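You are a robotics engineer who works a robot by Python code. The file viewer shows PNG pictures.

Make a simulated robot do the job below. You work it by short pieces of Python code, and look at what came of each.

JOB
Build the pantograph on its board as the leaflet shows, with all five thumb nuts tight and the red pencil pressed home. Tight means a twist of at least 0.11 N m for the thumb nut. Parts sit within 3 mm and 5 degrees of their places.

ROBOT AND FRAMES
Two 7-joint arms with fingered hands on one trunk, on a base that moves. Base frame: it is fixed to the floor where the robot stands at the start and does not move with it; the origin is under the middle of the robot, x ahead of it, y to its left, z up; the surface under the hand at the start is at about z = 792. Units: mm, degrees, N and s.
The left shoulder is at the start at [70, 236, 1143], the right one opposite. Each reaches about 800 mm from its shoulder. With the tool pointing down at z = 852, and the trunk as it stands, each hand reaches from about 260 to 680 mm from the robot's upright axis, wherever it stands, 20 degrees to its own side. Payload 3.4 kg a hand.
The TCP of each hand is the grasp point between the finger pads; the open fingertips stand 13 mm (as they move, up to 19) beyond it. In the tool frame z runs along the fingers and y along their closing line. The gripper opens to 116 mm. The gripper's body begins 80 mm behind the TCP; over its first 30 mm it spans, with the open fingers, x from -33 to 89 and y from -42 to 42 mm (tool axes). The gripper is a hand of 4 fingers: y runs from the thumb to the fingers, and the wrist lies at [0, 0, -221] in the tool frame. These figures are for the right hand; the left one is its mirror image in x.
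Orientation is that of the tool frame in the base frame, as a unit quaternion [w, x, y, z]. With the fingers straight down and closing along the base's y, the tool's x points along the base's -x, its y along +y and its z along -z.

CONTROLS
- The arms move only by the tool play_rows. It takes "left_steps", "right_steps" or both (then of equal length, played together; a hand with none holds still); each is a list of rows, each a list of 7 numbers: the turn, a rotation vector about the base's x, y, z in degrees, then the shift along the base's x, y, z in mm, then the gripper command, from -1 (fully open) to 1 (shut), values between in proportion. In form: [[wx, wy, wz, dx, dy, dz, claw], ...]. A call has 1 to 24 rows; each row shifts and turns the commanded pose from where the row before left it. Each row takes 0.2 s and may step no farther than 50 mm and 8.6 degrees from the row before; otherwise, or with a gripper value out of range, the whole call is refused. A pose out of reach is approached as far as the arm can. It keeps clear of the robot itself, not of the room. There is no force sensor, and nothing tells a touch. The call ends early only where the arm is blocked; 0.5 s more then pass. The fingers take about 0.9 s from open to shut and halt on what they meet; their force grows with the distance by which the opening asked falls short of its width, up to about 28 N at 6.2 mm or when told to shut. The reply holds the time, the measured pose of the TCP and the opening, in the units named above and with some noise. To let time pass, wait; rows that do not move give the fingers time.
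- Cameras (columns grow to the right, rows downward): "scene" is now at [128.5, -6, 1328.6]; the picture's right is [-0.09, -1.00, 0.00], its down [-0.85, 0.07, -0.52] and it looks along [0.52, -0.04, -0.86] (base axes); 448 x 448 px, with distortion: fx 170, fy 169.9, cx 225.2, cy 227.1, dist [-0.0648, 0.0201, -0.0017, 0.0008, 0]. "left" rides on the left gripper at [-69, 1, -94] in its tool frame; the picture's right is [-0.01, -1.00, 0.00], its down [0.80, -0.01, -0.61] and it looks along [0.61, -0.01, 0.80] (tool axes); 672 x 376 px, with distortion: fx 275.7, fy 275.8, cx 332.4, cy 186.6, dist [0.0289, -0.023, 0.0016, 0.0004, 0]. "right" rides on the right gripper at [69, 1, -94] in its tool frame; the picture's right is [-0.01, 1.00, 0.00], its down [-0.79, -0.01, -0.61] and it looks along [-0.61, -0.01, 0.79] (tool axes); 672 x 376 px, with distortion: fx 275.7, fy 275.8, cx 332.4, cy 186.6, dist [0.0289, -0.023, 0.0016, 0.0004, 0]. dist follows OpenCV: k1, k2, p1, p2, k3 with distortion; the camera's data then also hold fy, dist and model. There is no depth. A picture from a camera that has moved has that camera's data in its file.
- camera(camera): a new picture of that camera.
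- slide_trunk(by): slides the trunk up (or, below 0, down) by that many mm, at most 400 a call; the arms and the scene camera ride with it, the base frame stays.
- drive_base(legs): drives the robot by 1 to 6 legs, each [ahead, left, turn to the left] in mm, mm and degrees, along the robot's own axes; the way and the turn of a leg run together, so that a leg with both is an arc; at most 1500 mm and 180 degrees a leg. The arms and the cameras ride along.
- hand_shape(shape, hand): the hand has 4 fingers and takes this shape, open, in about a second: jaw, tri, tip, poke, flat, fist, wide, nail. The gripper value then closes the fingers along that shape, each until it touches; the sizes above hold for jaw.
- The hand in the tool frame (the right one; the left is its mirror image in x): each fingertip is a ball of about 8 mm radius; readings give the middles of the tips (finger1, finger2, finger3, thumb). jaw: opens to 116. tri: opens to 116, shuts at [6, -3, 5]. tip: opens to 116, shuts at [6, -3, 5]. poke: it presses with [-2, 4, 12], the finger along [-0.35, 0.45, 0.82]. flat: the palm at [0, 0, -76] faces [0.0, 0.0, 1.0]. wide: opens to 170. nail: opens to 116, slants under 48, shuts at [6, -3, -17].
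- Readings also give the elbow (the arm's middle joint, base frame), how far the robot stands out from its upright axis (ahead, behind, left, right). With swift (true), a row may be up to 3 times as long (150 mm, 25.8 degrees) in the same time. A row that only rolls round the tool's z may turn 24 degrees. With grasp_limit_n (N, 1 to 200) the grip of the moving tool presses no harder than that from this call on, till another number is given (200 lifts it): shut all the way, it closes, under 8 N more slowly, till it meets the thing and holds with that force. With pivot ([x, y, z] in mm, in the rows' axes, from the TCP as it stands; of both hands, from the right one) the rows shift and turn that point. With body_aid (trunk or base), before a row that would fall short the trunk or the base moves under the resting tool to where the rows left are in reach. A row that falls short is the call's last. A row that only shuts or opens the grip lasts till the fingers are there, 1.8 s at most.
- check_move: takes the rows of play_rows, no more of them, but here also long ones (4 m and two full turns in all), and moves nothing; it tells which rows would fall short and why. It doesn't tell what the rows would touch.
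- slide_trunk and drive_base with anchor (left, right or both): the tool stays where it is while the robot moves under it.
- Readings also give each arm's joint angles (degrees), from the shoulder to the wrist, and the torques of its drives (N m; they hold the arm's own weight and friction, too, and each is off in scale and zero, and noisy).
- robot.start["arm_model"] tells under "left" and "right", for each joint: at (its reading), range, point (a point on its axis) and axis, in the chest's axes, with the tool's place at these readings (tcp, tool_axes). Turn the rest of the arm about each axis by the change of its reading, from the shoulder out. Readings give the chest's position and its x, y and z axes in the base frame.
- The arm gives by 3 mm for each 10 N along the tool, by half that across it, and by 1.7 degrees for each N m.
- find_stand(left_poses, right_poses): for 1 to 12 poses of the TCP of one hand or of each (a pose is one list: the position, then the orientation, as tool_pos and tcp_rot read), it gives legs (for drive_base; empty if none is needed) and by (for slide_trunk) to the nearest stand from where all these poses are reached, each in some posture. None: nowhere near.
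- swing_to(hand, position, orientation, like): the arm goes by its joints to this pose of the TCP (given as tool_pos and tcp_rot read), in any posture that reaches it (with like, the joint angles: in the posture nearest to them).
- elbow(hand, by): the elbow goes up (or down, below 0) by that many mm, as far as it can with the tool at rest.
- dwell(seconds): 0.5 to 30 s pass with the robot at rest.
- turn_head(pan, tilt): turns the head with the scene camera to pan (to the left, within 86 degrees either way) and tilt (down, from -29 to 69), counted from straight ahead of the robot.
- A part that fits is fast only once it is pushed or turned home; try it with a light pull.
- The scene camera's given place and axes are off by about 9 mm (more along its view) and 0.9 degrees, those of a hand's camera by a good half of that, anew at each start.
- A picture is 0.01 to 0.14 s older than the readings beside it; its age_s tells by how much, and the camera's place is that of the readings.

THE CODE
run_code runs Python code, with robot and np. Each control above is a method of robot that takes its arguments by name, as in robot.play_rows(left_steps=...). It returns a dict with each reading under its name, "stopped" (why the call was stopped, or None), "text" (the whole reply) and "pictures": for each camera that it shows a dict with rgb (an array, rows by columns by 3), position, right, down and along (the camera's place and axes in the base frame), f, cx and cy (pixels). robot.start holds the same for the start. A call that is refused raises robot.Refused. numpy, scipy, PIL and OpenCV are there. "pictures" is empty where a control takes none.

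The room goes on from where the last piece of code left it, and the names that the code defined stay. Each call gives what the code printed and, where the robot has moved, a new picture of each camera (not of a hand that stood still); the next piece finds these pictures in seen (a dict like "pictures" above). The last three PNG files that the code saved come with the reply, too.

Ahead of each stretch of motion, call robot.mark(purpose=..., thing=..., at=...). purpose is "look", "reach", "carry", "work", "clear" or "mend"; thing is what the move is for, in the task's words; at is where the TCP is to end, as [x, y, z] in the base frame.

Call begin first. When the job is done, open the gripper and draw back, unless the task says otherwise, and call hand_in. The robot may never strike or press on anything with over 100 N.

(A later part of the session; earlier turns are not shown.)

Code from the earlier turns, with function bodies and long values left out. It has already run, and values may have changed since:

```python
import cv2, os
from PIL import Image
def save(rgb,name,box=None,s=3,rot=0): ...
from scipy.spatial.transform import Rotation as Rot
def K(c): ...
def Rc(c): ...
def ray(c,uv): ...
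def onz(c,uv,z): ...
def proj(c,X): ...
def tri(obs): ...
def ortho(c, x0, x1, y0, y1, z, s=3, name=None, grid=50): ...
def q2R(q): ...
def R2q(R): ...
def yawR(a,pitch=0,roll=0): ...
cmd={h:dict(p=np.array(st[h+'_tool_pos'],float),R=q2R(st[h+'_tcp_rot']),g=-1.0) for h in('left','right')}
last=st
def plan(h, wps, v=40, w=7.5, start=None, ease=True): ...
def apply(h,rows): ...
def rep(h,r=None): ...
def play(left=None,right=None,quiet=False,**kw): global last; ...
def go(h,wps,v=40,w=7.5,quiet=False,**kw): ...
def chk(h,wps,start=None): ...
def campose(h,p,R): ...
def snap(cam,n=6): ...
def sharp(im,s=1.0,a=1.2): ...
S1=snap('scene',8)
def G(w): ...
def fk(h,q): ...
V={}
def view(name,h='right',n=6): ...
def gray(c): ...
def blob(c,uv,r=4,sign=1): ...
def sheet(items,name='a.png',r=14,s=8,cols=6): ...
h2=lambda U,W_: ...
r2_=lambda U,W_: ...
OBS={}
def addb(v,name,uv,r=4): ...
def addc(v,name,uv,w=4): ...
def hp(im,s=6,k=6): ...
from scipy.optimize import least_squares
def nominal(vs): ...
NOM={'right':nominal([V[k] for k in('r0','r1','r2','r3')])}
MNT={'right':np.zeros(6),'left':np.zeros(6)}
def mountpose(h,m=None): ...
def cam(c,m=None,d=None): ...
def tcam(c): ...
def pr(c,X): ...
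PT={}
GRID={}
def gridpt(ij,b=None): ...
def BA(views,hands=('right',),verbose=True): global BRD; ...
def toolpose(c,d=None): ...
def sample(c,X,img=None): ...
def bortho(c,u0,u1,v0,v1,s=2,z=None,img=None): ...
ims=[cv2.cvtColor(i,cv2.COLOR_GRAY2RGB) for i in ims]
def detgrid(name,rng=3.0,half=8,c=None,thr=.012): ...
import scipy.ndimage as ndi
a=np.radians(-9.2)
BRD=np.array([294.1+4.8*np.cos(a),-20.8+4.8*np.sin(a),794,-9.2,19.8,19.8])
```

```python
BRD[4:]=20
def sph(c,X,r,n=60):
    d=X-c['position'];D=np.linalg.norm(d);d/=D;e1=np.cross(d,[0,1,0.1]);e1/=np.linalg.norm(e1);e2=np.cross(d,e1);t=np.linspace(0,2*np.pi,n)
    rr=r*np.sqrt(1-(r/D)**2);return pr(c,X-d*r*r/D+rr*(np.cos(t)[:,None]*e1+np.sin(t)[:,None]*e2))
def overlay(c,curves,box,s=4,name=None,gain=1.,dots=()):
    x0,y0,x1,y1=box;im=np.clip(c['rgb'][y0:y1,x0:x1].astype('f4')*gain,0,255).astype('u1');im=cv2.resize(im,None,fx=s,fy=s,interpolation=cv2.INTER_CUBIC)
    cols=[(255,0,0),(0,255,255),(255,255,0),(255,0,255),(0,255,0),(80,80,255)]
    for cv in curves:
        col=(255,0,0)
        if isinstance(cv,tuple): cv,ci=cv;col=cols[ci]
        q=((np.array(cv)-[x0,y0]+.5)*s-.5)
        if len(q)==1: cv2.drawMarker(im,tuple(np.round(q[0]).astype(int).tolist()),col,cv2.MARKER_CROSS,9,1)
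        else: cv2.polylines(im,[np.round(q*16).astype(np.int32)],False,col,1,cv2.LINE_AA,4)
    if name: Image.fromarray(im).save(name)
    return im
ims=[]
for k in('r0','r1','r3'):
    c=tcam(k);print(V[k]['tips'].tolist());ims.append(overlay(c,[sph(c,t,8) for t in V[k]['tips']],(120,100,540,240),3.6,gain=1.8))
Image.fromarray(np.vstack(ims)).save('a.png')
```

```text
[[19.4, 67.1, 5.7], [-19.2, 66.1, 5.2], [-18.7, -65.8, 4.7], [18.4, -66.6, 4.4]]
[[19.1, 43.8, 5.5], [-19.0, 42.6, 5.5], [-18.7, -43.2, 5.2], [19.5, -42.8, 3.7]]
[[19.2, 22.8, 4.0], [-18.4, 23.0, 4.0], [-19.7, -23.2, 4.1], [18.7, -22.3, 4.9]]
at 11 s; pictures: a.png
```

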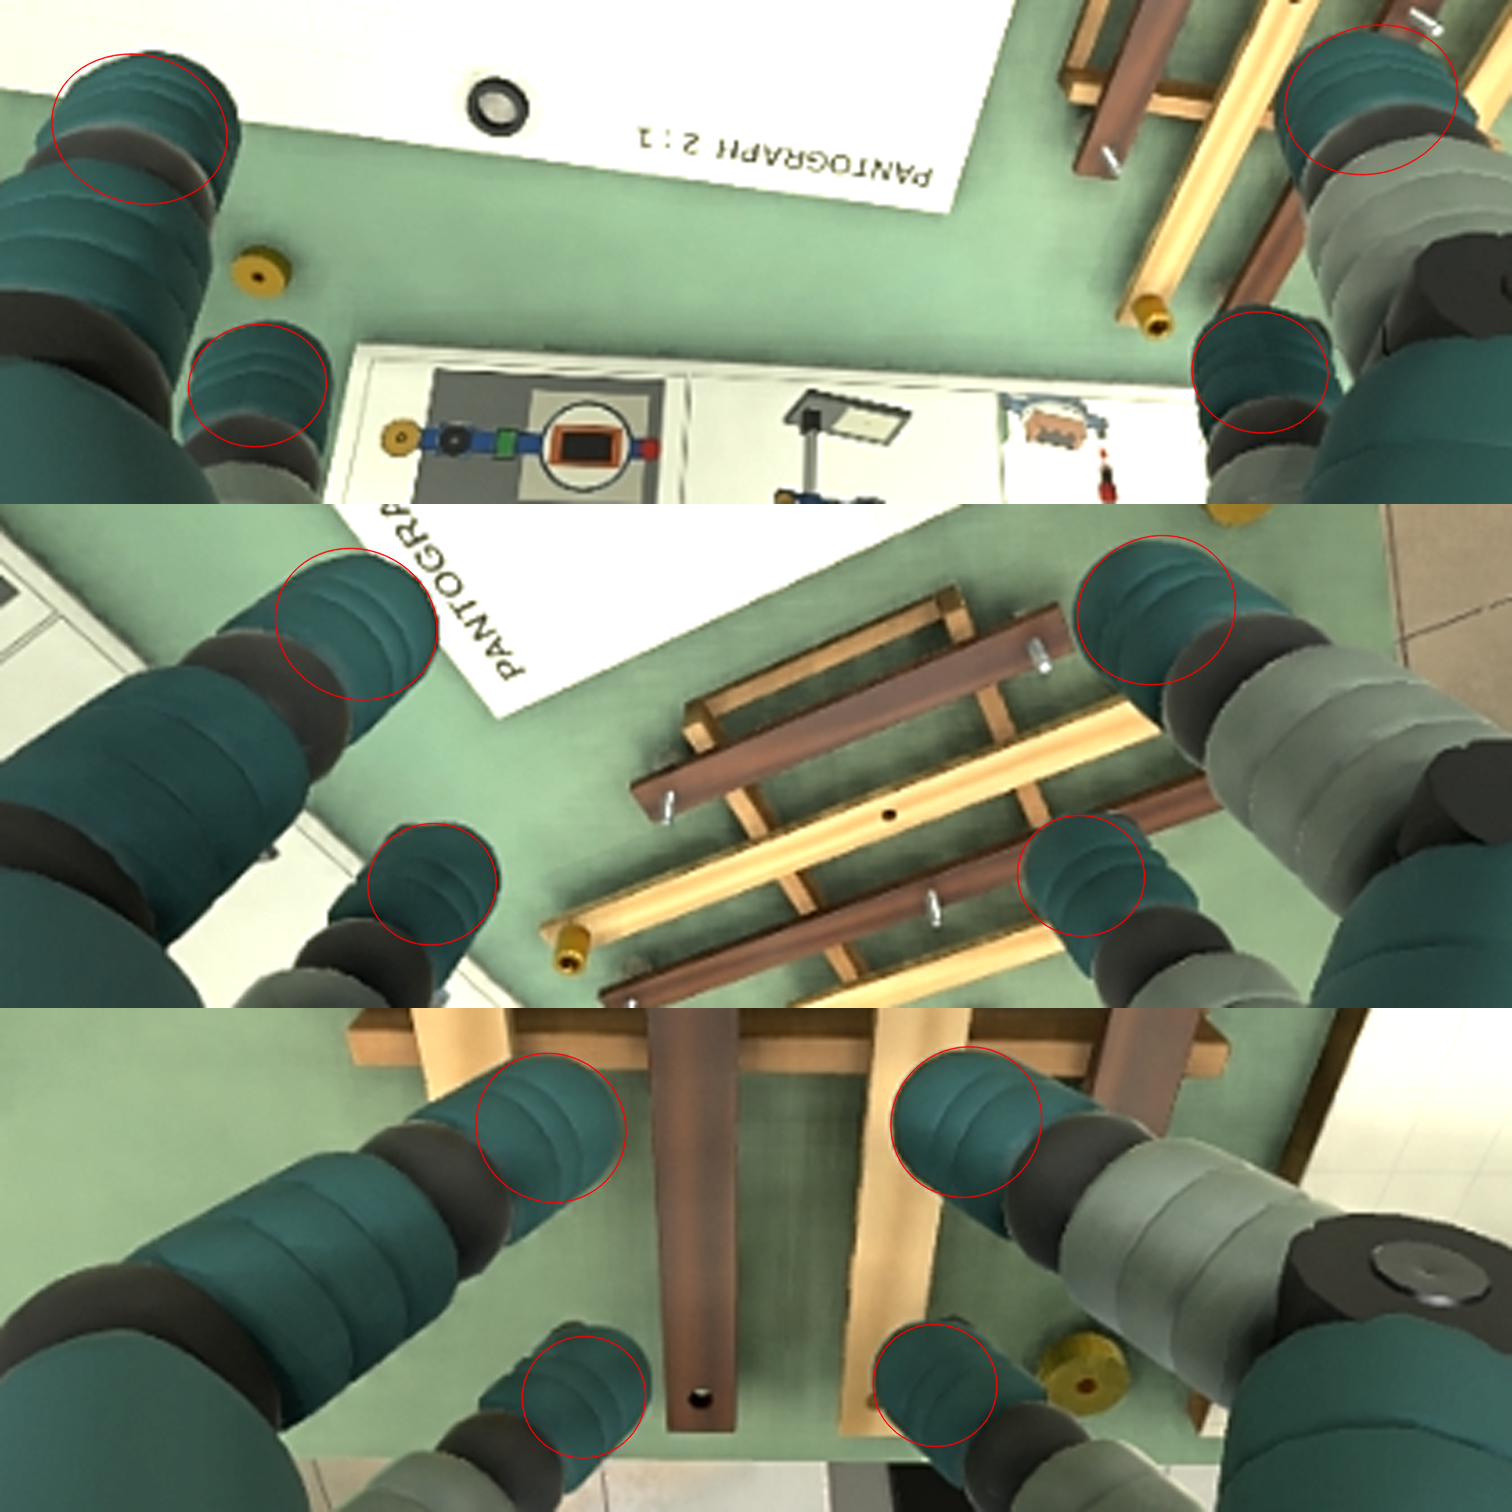

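```python
def b2w(u,v,z):
    a=np.radians(BRD[3]);return np.array([BRD[0]+u*np.cos(a)-v*np.sin(a),BRD[1]+u*np.sin(a)+v*np.cos(a),z])
def w2b(X):
    a=np.radians(BRD[3]);d=np.array(X)[:2]-BRD[:2];return np.array([d[0]*np.cos(a)+d[1]*np.sin(a),-d[0]*np.sin(a)+d[1]*np.cos(a),X[2]])
def bshow(c,u0,u1,v0,v1,s,z,step=10,gain=1.5):
    im=np.clip(bortho(c,u0,u1,v0,v1,s,z).astype('f4')*gain,0,255).astype('u1')
    for gu in np.arange(np.ceil(u0/step)*step,u1,step):
        r=int(round((u1-gu)*s))
        if (gu/step)%2==0: cv2.putText(im,'%g'%gu,(0,r+4),0,.4,(255,255,0),1)
        for gv in np.arange(np.ceil(v0/step)*step,v1,step): im[min(r,im.shape[0]-1),min(int(round((v1-gv)*s)),im.shape[1]-1)]=(255,0,0)
    for gv in np.arange(np.ceil(v0/step/2)*step*2,v1,step*2): cv2.putText(im,'%g'%gv,(int((v1-gv)*s)-10,10),0,.4,(255,255,0),1)
    return im
for n in PT: print(n,w2b(PT[n]))
Image.fromarray(np.hstack([bshow(cam(k),0,320,30,200,3,804.1) for k in('r1','r2','r3')])).save('a.png')
save(np.clip(V['r2']['rgb']*1.6,0,255).astype('u1'),'b.png',(70,0,380,150),5)
Image.fromarray(np.hstack([overlay(V['r1'],[],(420,15,480,75),9,gain=1.6),overlay(V['r2'],[],(430,60,490,120),9,gain=1.6),overlay(V['r3'],[],(612,175,672,235),9,gain=2.5)])).save('c.png')
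```

```text
DLnear [ 19.14 140.05 804.04]
FL [271.58  -1.51 793.95]
LLmid [159.04  94.91 804.66]
LSfar [229.1  185.78 803.74]
N1 [110.94 316.09 790.1 ]
N2 [175.83 252.66 790.24]
N3 [ 12.83  35.9  790.31]
NL [ -6.27   0.18 789.17]
blk [306.68 217.45 802.63]
at 11 s; pictures: a.png, b.png, c.png
```

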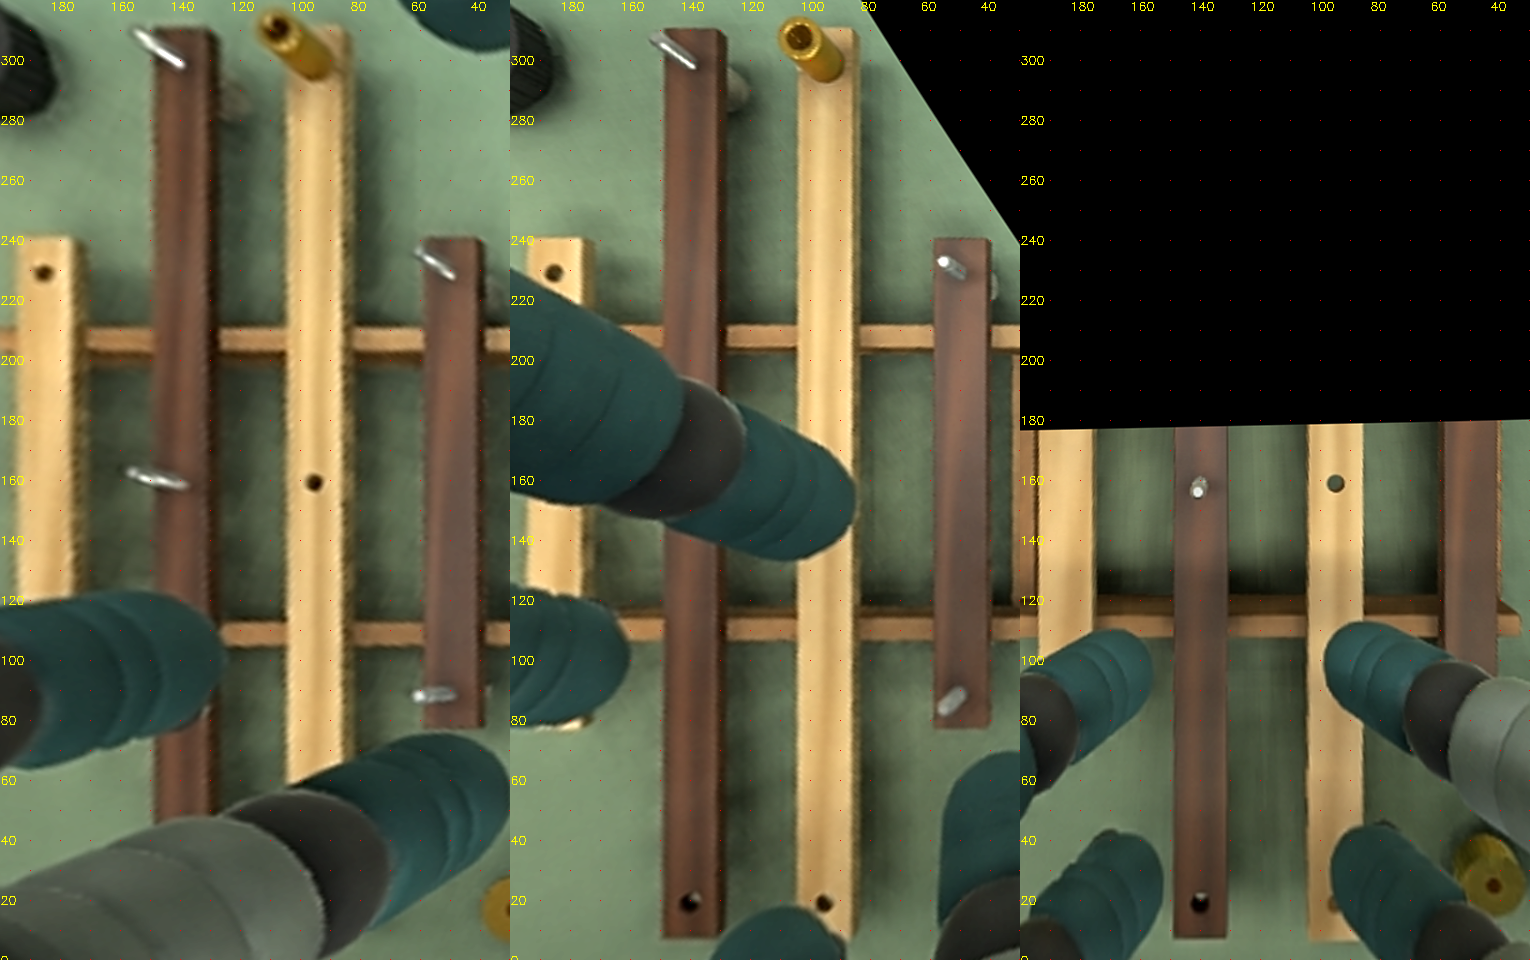

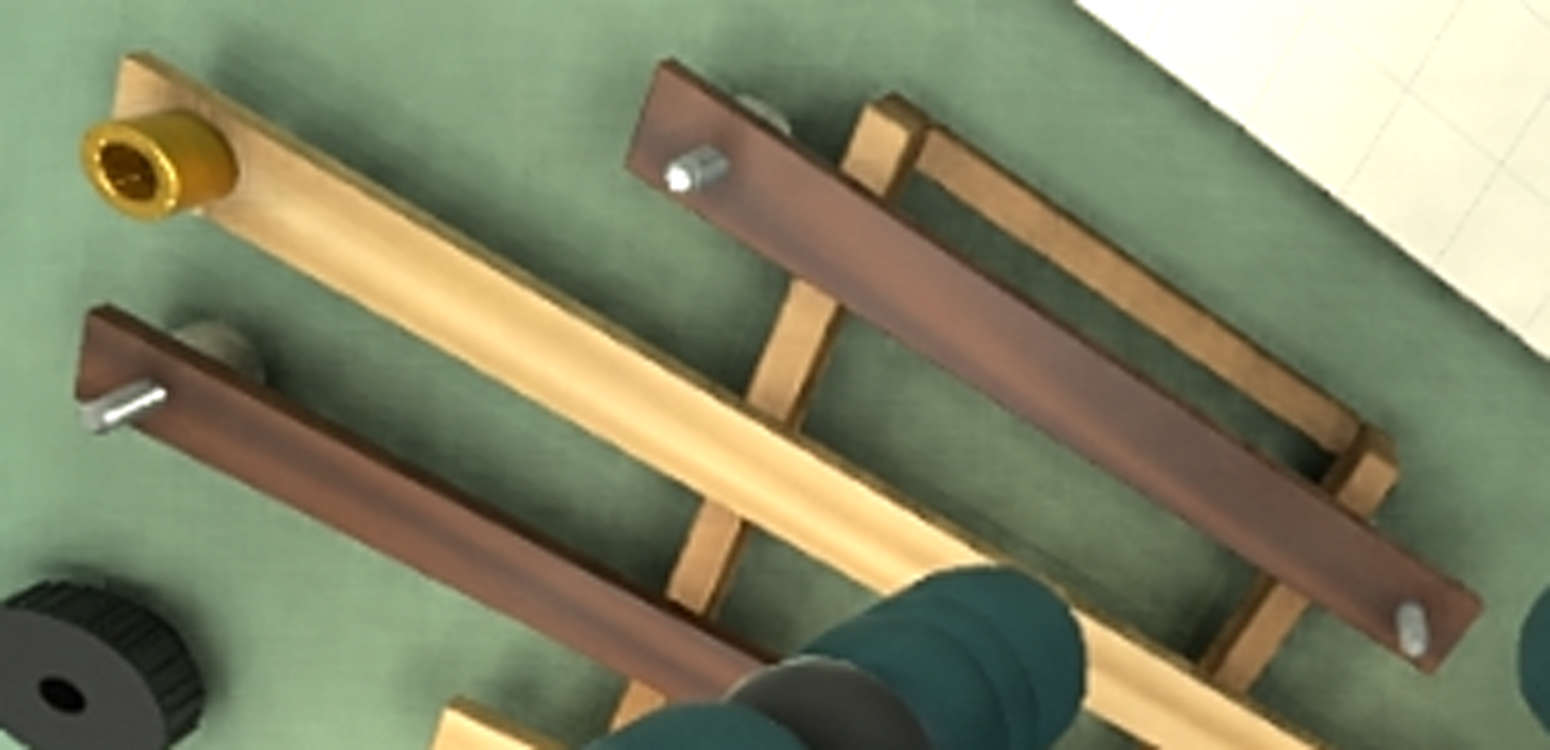

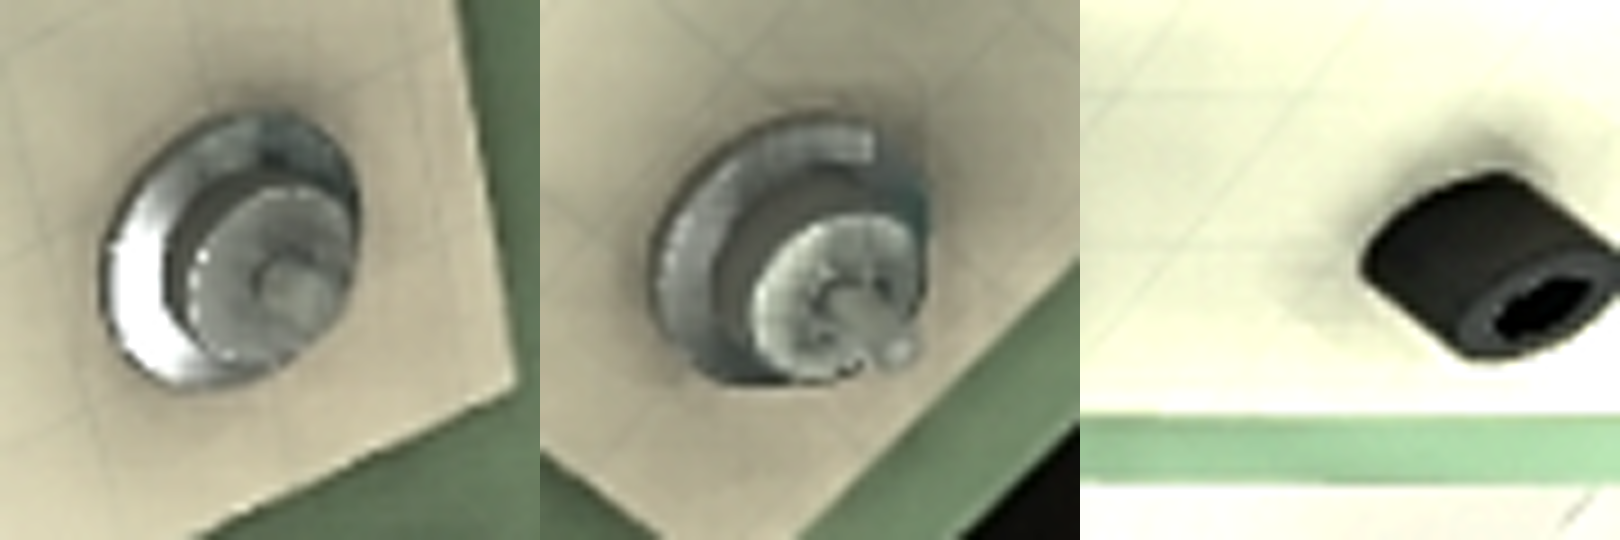

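```python
def zp(box,s,U,W_): return (box[0]+(U+.5)/s-.5,box[1]+(W_+.5)/s-.5)
def circ(X,r,n=60,ax=None):
    t=np.linspace(0,2*np.pi,n);return np.array(X)+r*np.stack([np.cos(t),np.sin(t),0*t],1)
def zon(c,uv,xy):
    d=ray(c,uv);o=c['position'];t=((np.array(xy[:2])-o[:2])@d[:2])/(d[:2]@d[:2]);X=o+t*d;return X
c1,c2,c3,c0=cam('r1'),cam('r2'),cam('r3'),cam('r0')
X,e=tri([(c1,zp((420,15),9,270,276)),(c2,zp((430,60),9,298,296))]);print('post top',w2b(X),e);A_=X
print('post stud tip',w2b(zon(c2,zp((430,60),9,361,350),A_)))
bx=(70,0)
print('DL far stud tip',w2b(zon(c2,zp(bx,5,92,418),b2w(299,140,0))))
print('DS far stud tip',w2b(zon(c2,zp(bx,5,679,179),b2w(229,50,0))))
print('DS near stud tip',w2b(zon(c2,zp(bx,5,1415,648),b2w(89,50,0))))
print('sleeve top',w2b(zon(c2,zp(bx,5,130,171),b2w(299,95,0))))
print('E top',[w2b(onz(c3,zp((612,175),9,1544-1080,308),z)) for z in(800,803,806)])
print('E base',w2b(onz(c3,zp((612,175),9,1445-1080,222),790.5)))
for n,uv in(('C',r2_(826,492)),('D',r2_(971,695))): print(n,[w2b(onz(c0,uv,z)) for z in(790.5,794)])
def cylc(c,u,v,z0,z1,r,ci=0): return [(pr(c,circ(b2w(u,v,z),r)),ci) for z in(z0,z1)]
a=w2b(A_)
ims=[]
for c,box in((c1,(420,15,480,75)),(c2,(430,60,490,120))):
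    ims.append(overlay(c,cylc(c,a[0],a[1],790.5,792.5,14)+cylc(c,a[0],a[1],a[2],a[2],9,1)+cylc(c,a[0],a[1],a[2],a[2]+13,2.5,2),box,9,gain=1.6))
Image.fromarray(np.hstack(ims)).save('a.png')
cv=[]
for u,v in((299,140),(229,50)): cv+=cylc(c2,u,v,784,788,7)+cylc(c2,u,v,804.1,817,2.5,2)
cv+=cylc(c2,299,95,804.1,818,7,1)+cylc(c2,299,95,818,818,4,1)
def rect(c,u0,u1,v0,v1,z,ci=4): return [(pr(c,np.array([b2w(*q,z) for q in [(u0,v0),(u0+(u1-u0)/3,v0),(u0+(u1-u0)*2/3,v0),(u1,v0),(u1,v1),(u0+(u1-u0)*2/3,v1),(u0+(u1-u0)/3,v1),(u0,v1),(u0,v0)]])),ci)]
for z in(804.1,800.1): cv+=rect(c2,200,311,131,149,z)+rect(c2,200,311,86,104,z)+rect(c2,77,241,41,59,z)
overlay(c2,cv,(70,0,260,110),8,'b.png',1.6);
```

```text
post top [ 22.2  -30.19 806.69] [array([0.1, 0. ]), array([-0. , -0.1])]
post stud tip [ 22.2  -30.23 822.46]
DL far stud tip [299.3  139.78 819.47]
DS far stud tip [228.97  50.02 819.91]
DS near stud tip [ 89.07  50.07 820.38]
sleeve top [299.03  94.97 819.8 ]
E top [array([  19.68, -195.17,  800.  ]), array([  22.32, -190.14,  803.  ]), array([  24.97, -185.12,  806.  ])]
E base [  23.6  -189.24  790.5 ]
C [array([ 252.49, -190.46,  790.5 ]), array([ 250.7 , -189.75,  794.  ])]
D [array([ 136.85, -271.78,  790.5 ]), array([ 136.17, -270.29,  794.  ])]
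at 11 s; pictures: a.png, b.png
```

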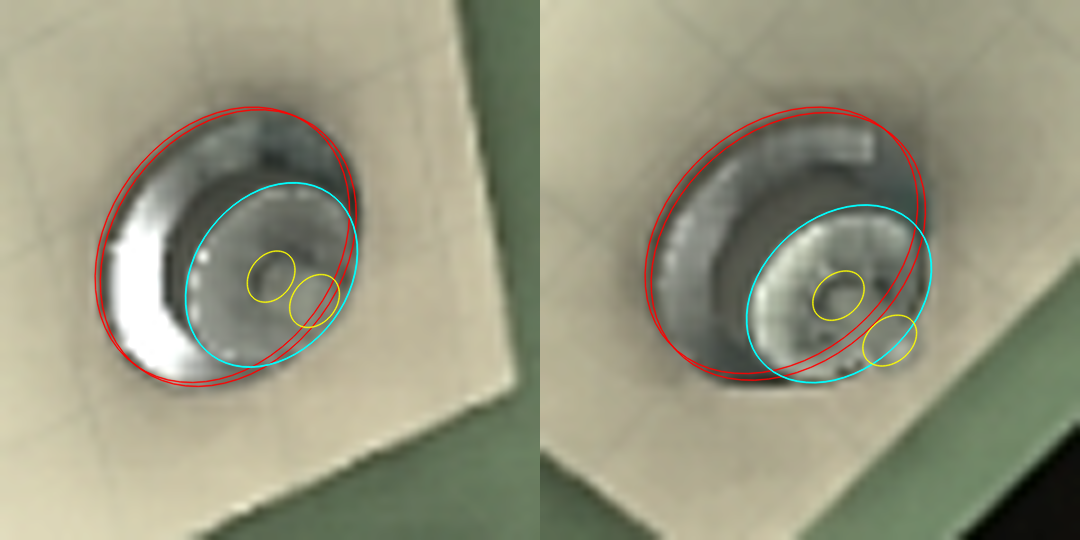

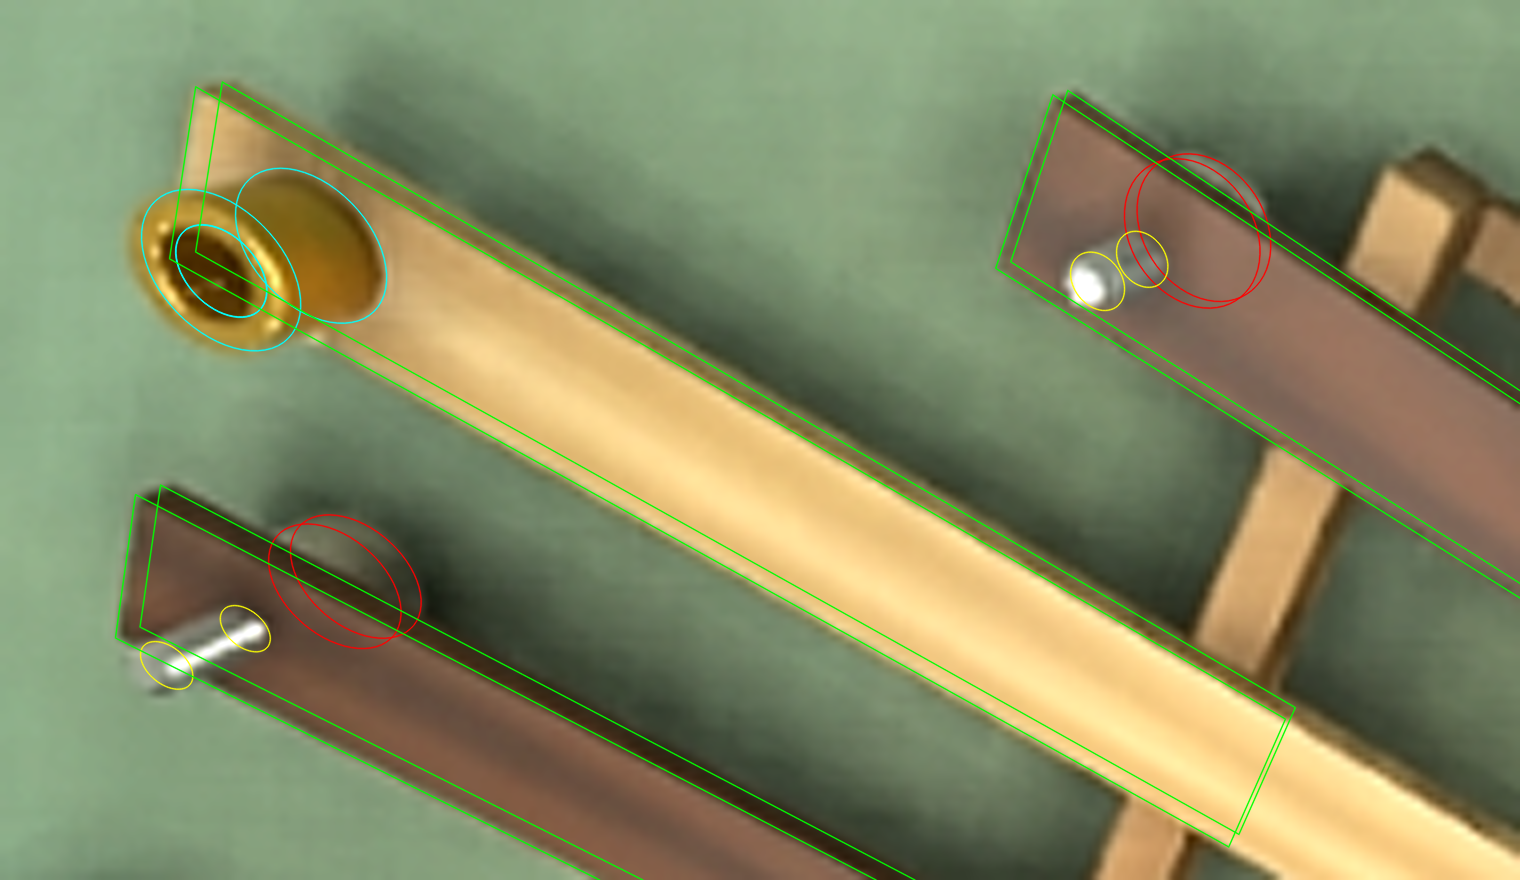

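```python
def onx(c,uv,x):
    d=ray(c,uv);o=c['position'];return o+d*(x-o[0])/d[0]
t=tcam('r3')
print(onx(t,h2(548,262),19),onx(t,h2(484,306),19),onx(t,h2(838,300),19),onx(t,h2(520,455),-19))
ZB=BRD[2]
A_b=np.array([22.2,-30.2]);E_b=A_b+[0,-160];C_b=A_b+[229.8,-160];B_b=(A_b+C_b)/2;F_b=A_b+[0,-320];D_b=(C_b+F_b)/2
for n,p in zip('ABCDEF',(A_b,B_b,C_b,D_b,E_b,F_b)): print(n,p,b2w(*p,ZB))
print(b2w(159,140.1,806.3))
print(robot.check_move(right_steps=plan('right',[(b2w(159,140.1,806.3),yawR(170.64),None),(b2w(159,140.1,850),None,None),(b2w(*B_b,850),yawR(170.64-34.85),None),(b2w(*B_b,812),None,None)],v=100,w=20))['text'])
```

```text
[ 19.   -22.15   6.37] [ 19.   -30.57 -10.72] [ 19.    31.32 -10.22] [-19.   -30.9   -9.42]
A [ 22.2 -30.2] [315.75 -53.8  790.5 ]
B [ 137.1 -110.2] [ 416.11 -151.43  790.5 ]
C [ 252.  -190.2] [ 516.46 -249.05  790.5 ]
D [ 137.1 -270.2] [ 390.08 -309.3   790.5 ]
E [  22.2 -190.2] [ 289.72 -211.67  790.5 ]
F [  22.2 -350.2] [ 263.7  -369.54  790.5 ]
[478.43  91.98 806.3 ]
every row is in reach
right fingertips at the last pose, as now bent (base frame): [[413.0, -182.0, 808.0], [386.0, -155.0, 808.0], [418.0, -123.0, 808.0], [445.0, -149.0, 807.0]]
at 11 s; pictures: scene
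```

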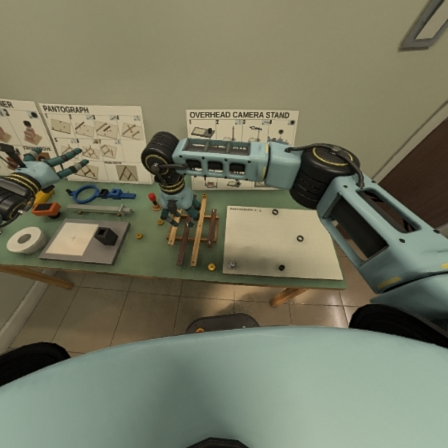

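```python
YB=BRD[3]
gp=b2w(159,140.1,806.5)
robot.mark(purpose='reach',thing='dark long bar',at=gp.tolist())
go('right',[(gp+[0.4,-0.6,24],yawR(180+YB),G(26))],v=30);view('r4')
def barcurves(c,u0,u1,v,z,holes=(),studs=()):
    cv=rect(c,u0,u1,v-9,v+9,z)
    for u in holes: cv+=[(pr(c,circ(b2w(u,v,z),3)),0)]
    for u in studs: cv+=cylc(c,u,v,z,z+15,2.5,2)
    return cv
c=cam('r4');print(detgrid('r4'))
overlay(c,barcurves(c,7,220,140.1,804.1,[19],[159])+barcurves(c,7,220,95,804.1,[19,159]),(200,0,470,340),3.5,'a.png',1.6);
```

```text
right t 12.2 pos [478.   91.3 829.6] err [-0.83 -0.08 -0.9 ] rerr [0.02 0.23 0.19] w 26.6 J [ 78.9  -6.2 -93.1  60.2 -98.6  82.8 -13.5] T [14.04, -0.62, 6.63, 0.62, -0.12, -0.03, 0.06] stop None
19
at 12 s; pictures: scene, right, a.png
```

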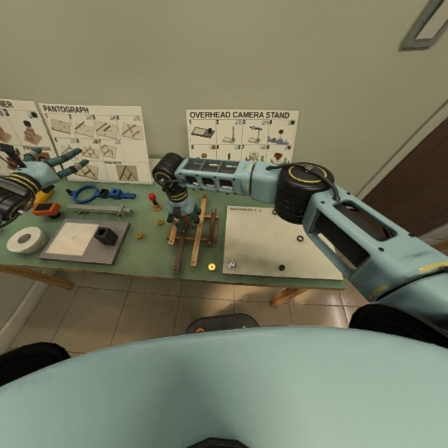

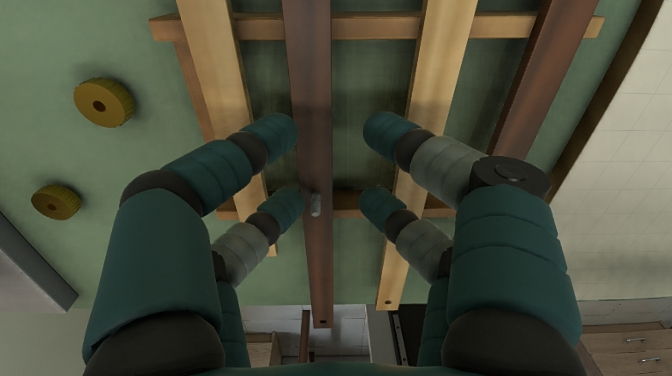

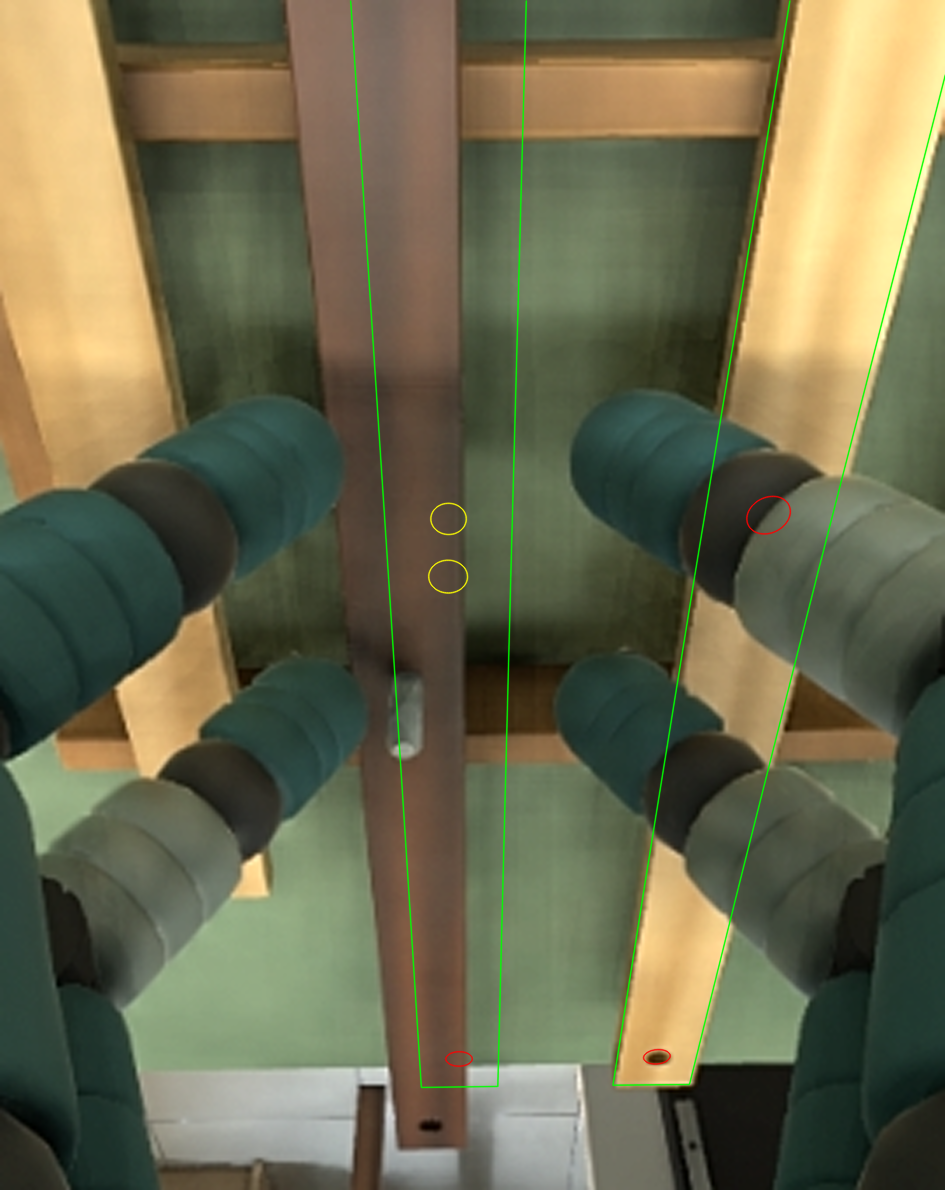

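```python
addb('r4','LLnear',(388,302),4);addb('r4','N2',(99,105),8);addb('r4','N1',(51,207),5)
for v in('r2','r3'): OBS.pop((v,'DLnear'))
BA(['r0','r1','r2','r3','r4'],verbose=False);print(V['r4']['d'])
c=cam('r4');Image.fromarray(bshow(c,-30,230,70,210,4.5,804.1,gain=1.7)).save('a.png')
print('hole',w2b(onz(c,blob(c,(323,321.5),4),804.1)))
S2=snap('scene',6)
Image.fromarray(np.hstack([overlay(S1,[],(155,180,235,290),7,gain=1.3),overlay(S2,[],(155,180,235,290),7,gain=1.3)])).save('b.png')
save(sharp(S2['rgb']),'c.png',(270,150,340,215),12)
```

```text
mount {'right': array([-2.3 ,  0.31, -0.01, -0.61,  0.16,  0.07]), 'left': array([-0., -0.,  0., -0.,  0., -0.])} sd [0.74 0.69 3.   0.07 0.09 0.28 3.   3.   3.   0.4  0.4  0.4 ]
board [298.99 -20.28 790.83  -9.48  19.99  19.97] [0.48 0.59 3.12 0.28 0.06 0.06]
[-0.28  0.23 -0.17 -0.04  0.02  0.  ]
hole [-11.46 147.62 804.1 ]
at 12 s; pictures: a.png, b.png, c.png
```

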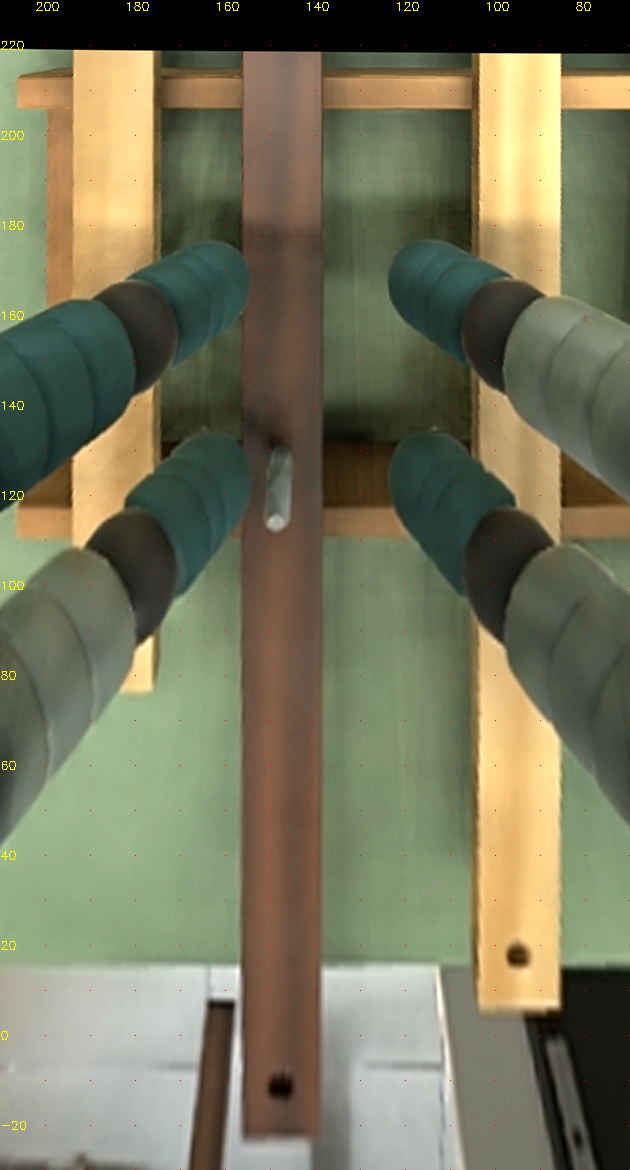

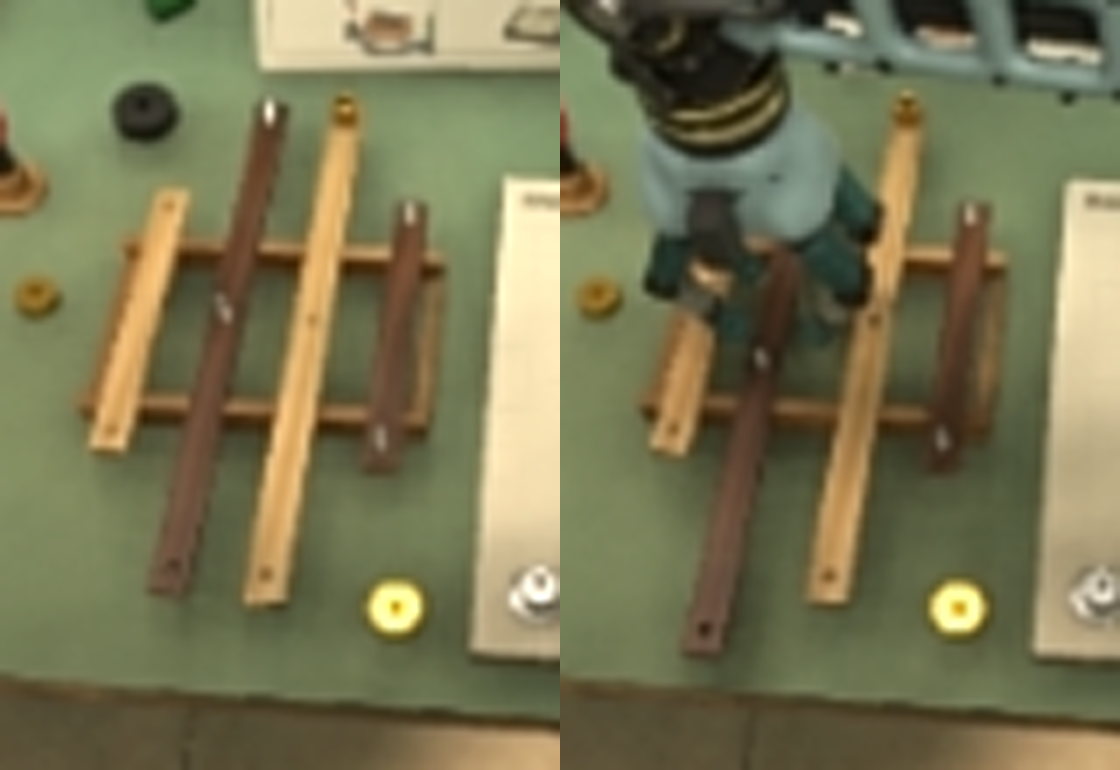

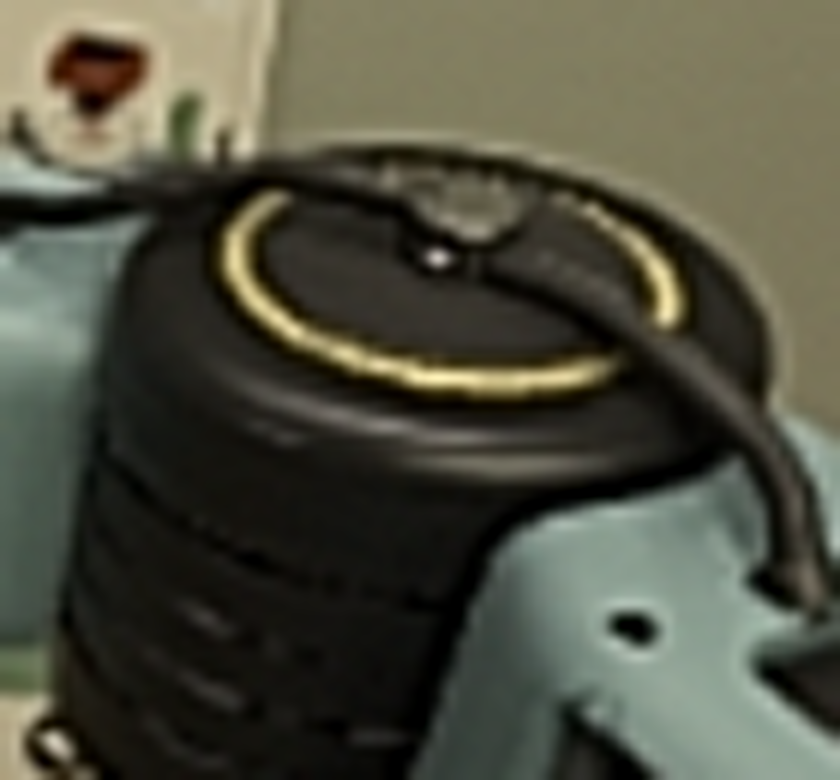

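```python
YB=BRD[3];ZB=BRD[2]
def off(name):
    c=V[name];p,R=toolpose(c);return c['cp']-p,c['cR']*R.inv()
o,oR=off('r4');print(o,oR.as_rotvec(degrees=True),w2b(toolpose(V['r4'])[0]))
gp=b2w(148,146.9,806.7)
robot.mark(purpose='reach',thing='dark long bar',at=gp.tolist())
go('right',[(gp+o+[0,0,20],oR*yawR(180+YB),G(21)),(gp+o+[0,0,12],None,None)],v=30);view('r5')
c=cam('r5');print(w2b(toolpose(V['r5'])[0]))
cv=barcurves(c,-23,220,147.5,804.3,[-11.3],[128.7])+barcurves(c,77,220,185,804.3)
t=tcam('r5');cv+=[(sph(t,np.array([x,y,4.3+12]),8),3) for x in(-19,19) for y in(-18.5,18.5)]
overlay(c,cv,(200,0,470,376),3.3,'a.png',1.6);
```

```text
[1.26 0.19 1.4 ] [-0.06 -0.22 -0.09] [157.78 139.35 829.1 ]
right t 13.2 pos [470.   99.4 819. ] err [-0.42 -1.03 -1.1 ] rerr [0.19 0.32 0.16] w 20.6 J [ 77.9  -7.4 -93.9  60.  -99.3  81.9 -12.2] T [13.26, -2.08, 6.28, 0.75, -0.06, -0.04, 0.1] stop None
[148.73 146.19 819.14]
at 13 s; pictures: scene, right, a.png
```

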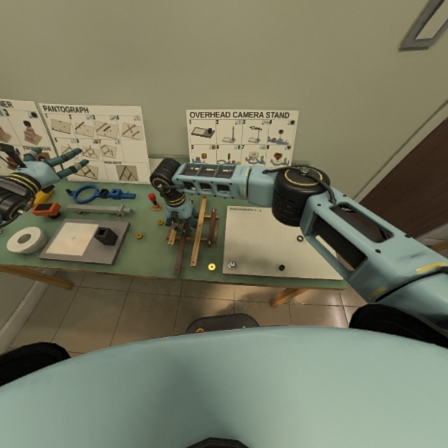

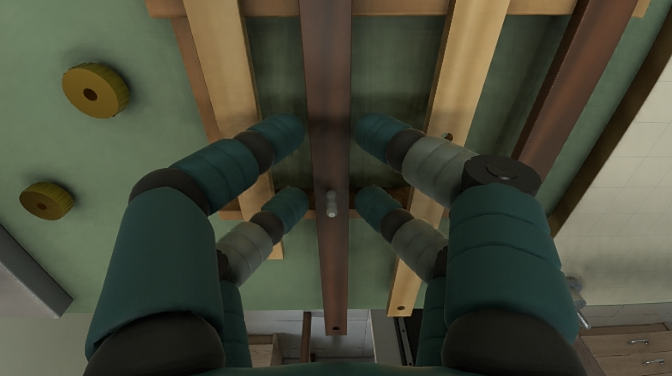

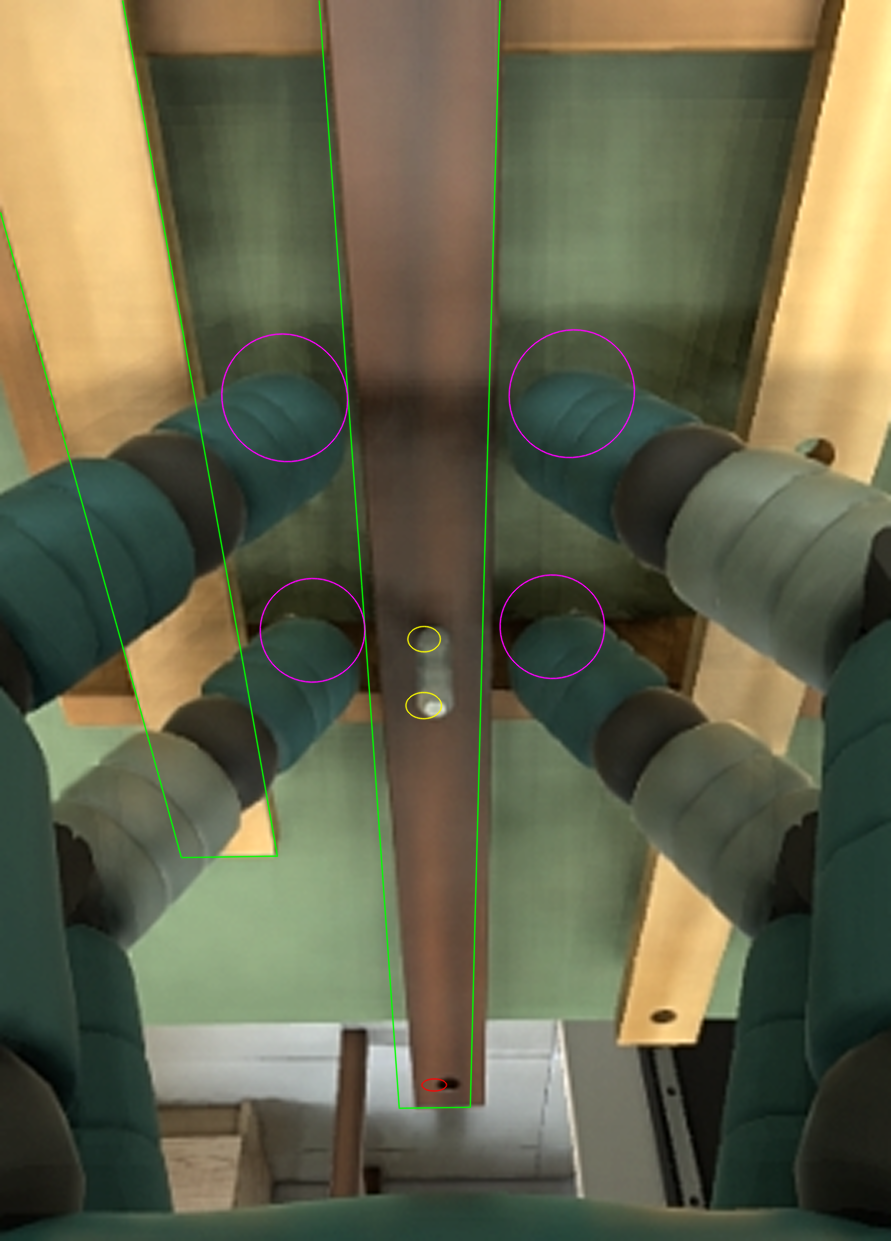

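```python
p=cmd['right']['p'].copy()
robot.mark(purpose='reach',thing='dark long bar',at=gp.tolist())
go('right',[(p+[0,0,-12.2],None,None)],v=7)
go('right',[(None,None,1.0)],grasp_limit_n=18);view('r6')
print(last['right_fingertips'])
robot.mark(purpose='carry',thing='dark long bar',at=b2w(*B_b,845).tolist())
go('right',[(cmd['right']['p']+[0,0,8],None,None),(cmd['right']['p']+[0,0,50],None,None)],v=22);view('r7')
Image.fromarray(np.hstack([overlay(V[k],[],(230,0,440,376),3.3,gain=1.7) for k in('r6','r7')])).save('a.png')
```

```text
right t 14.1 pos [468.9 100.2 808. ] err [-1.52 -0.23  0.1 ] rerr [0.3  0.32 0.39] w 20.4 J [ 76.7  -7.9 -94.7  59.1 -99.9  80.7 -12.5] T [12.93, -1.17, 5.88, 1.23, -0.17, -0.11, 0.14] stop None
right t 15.2 pos [469.1 100.  808. ] err [-1.32 -0.43  0.1 ] rerr [0.19 0.32 0.16] w 13.1 J [ 76.7  -7.8 -94.7  59.1 -99.9  80.7 -12.5] T [13.74, -1.44, 6.65, 0.37, -0.04, -0.02, 0.05] stop None
[[18.4, 15.6, 5.4], [-18.9, 14.1, 4.4], [-19.1, -13.6, 3.3], [18.6, -13.4, 4.1]]
right t 16.3 pos [468.2  98.2 858.5] err [-2.22 -2.23  0.6 ] rerr [ 0.05  0.11 -0.19] w 13.1 J [ 81.6  -6.2 -91.6  63.7 -97.4  85.4 -10. ] T [14.27, -1.25, 7.47, 0.4, 0.02, 0.08, 0.03] stop None
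at 16 s; pictures: scene, right, a.png
```

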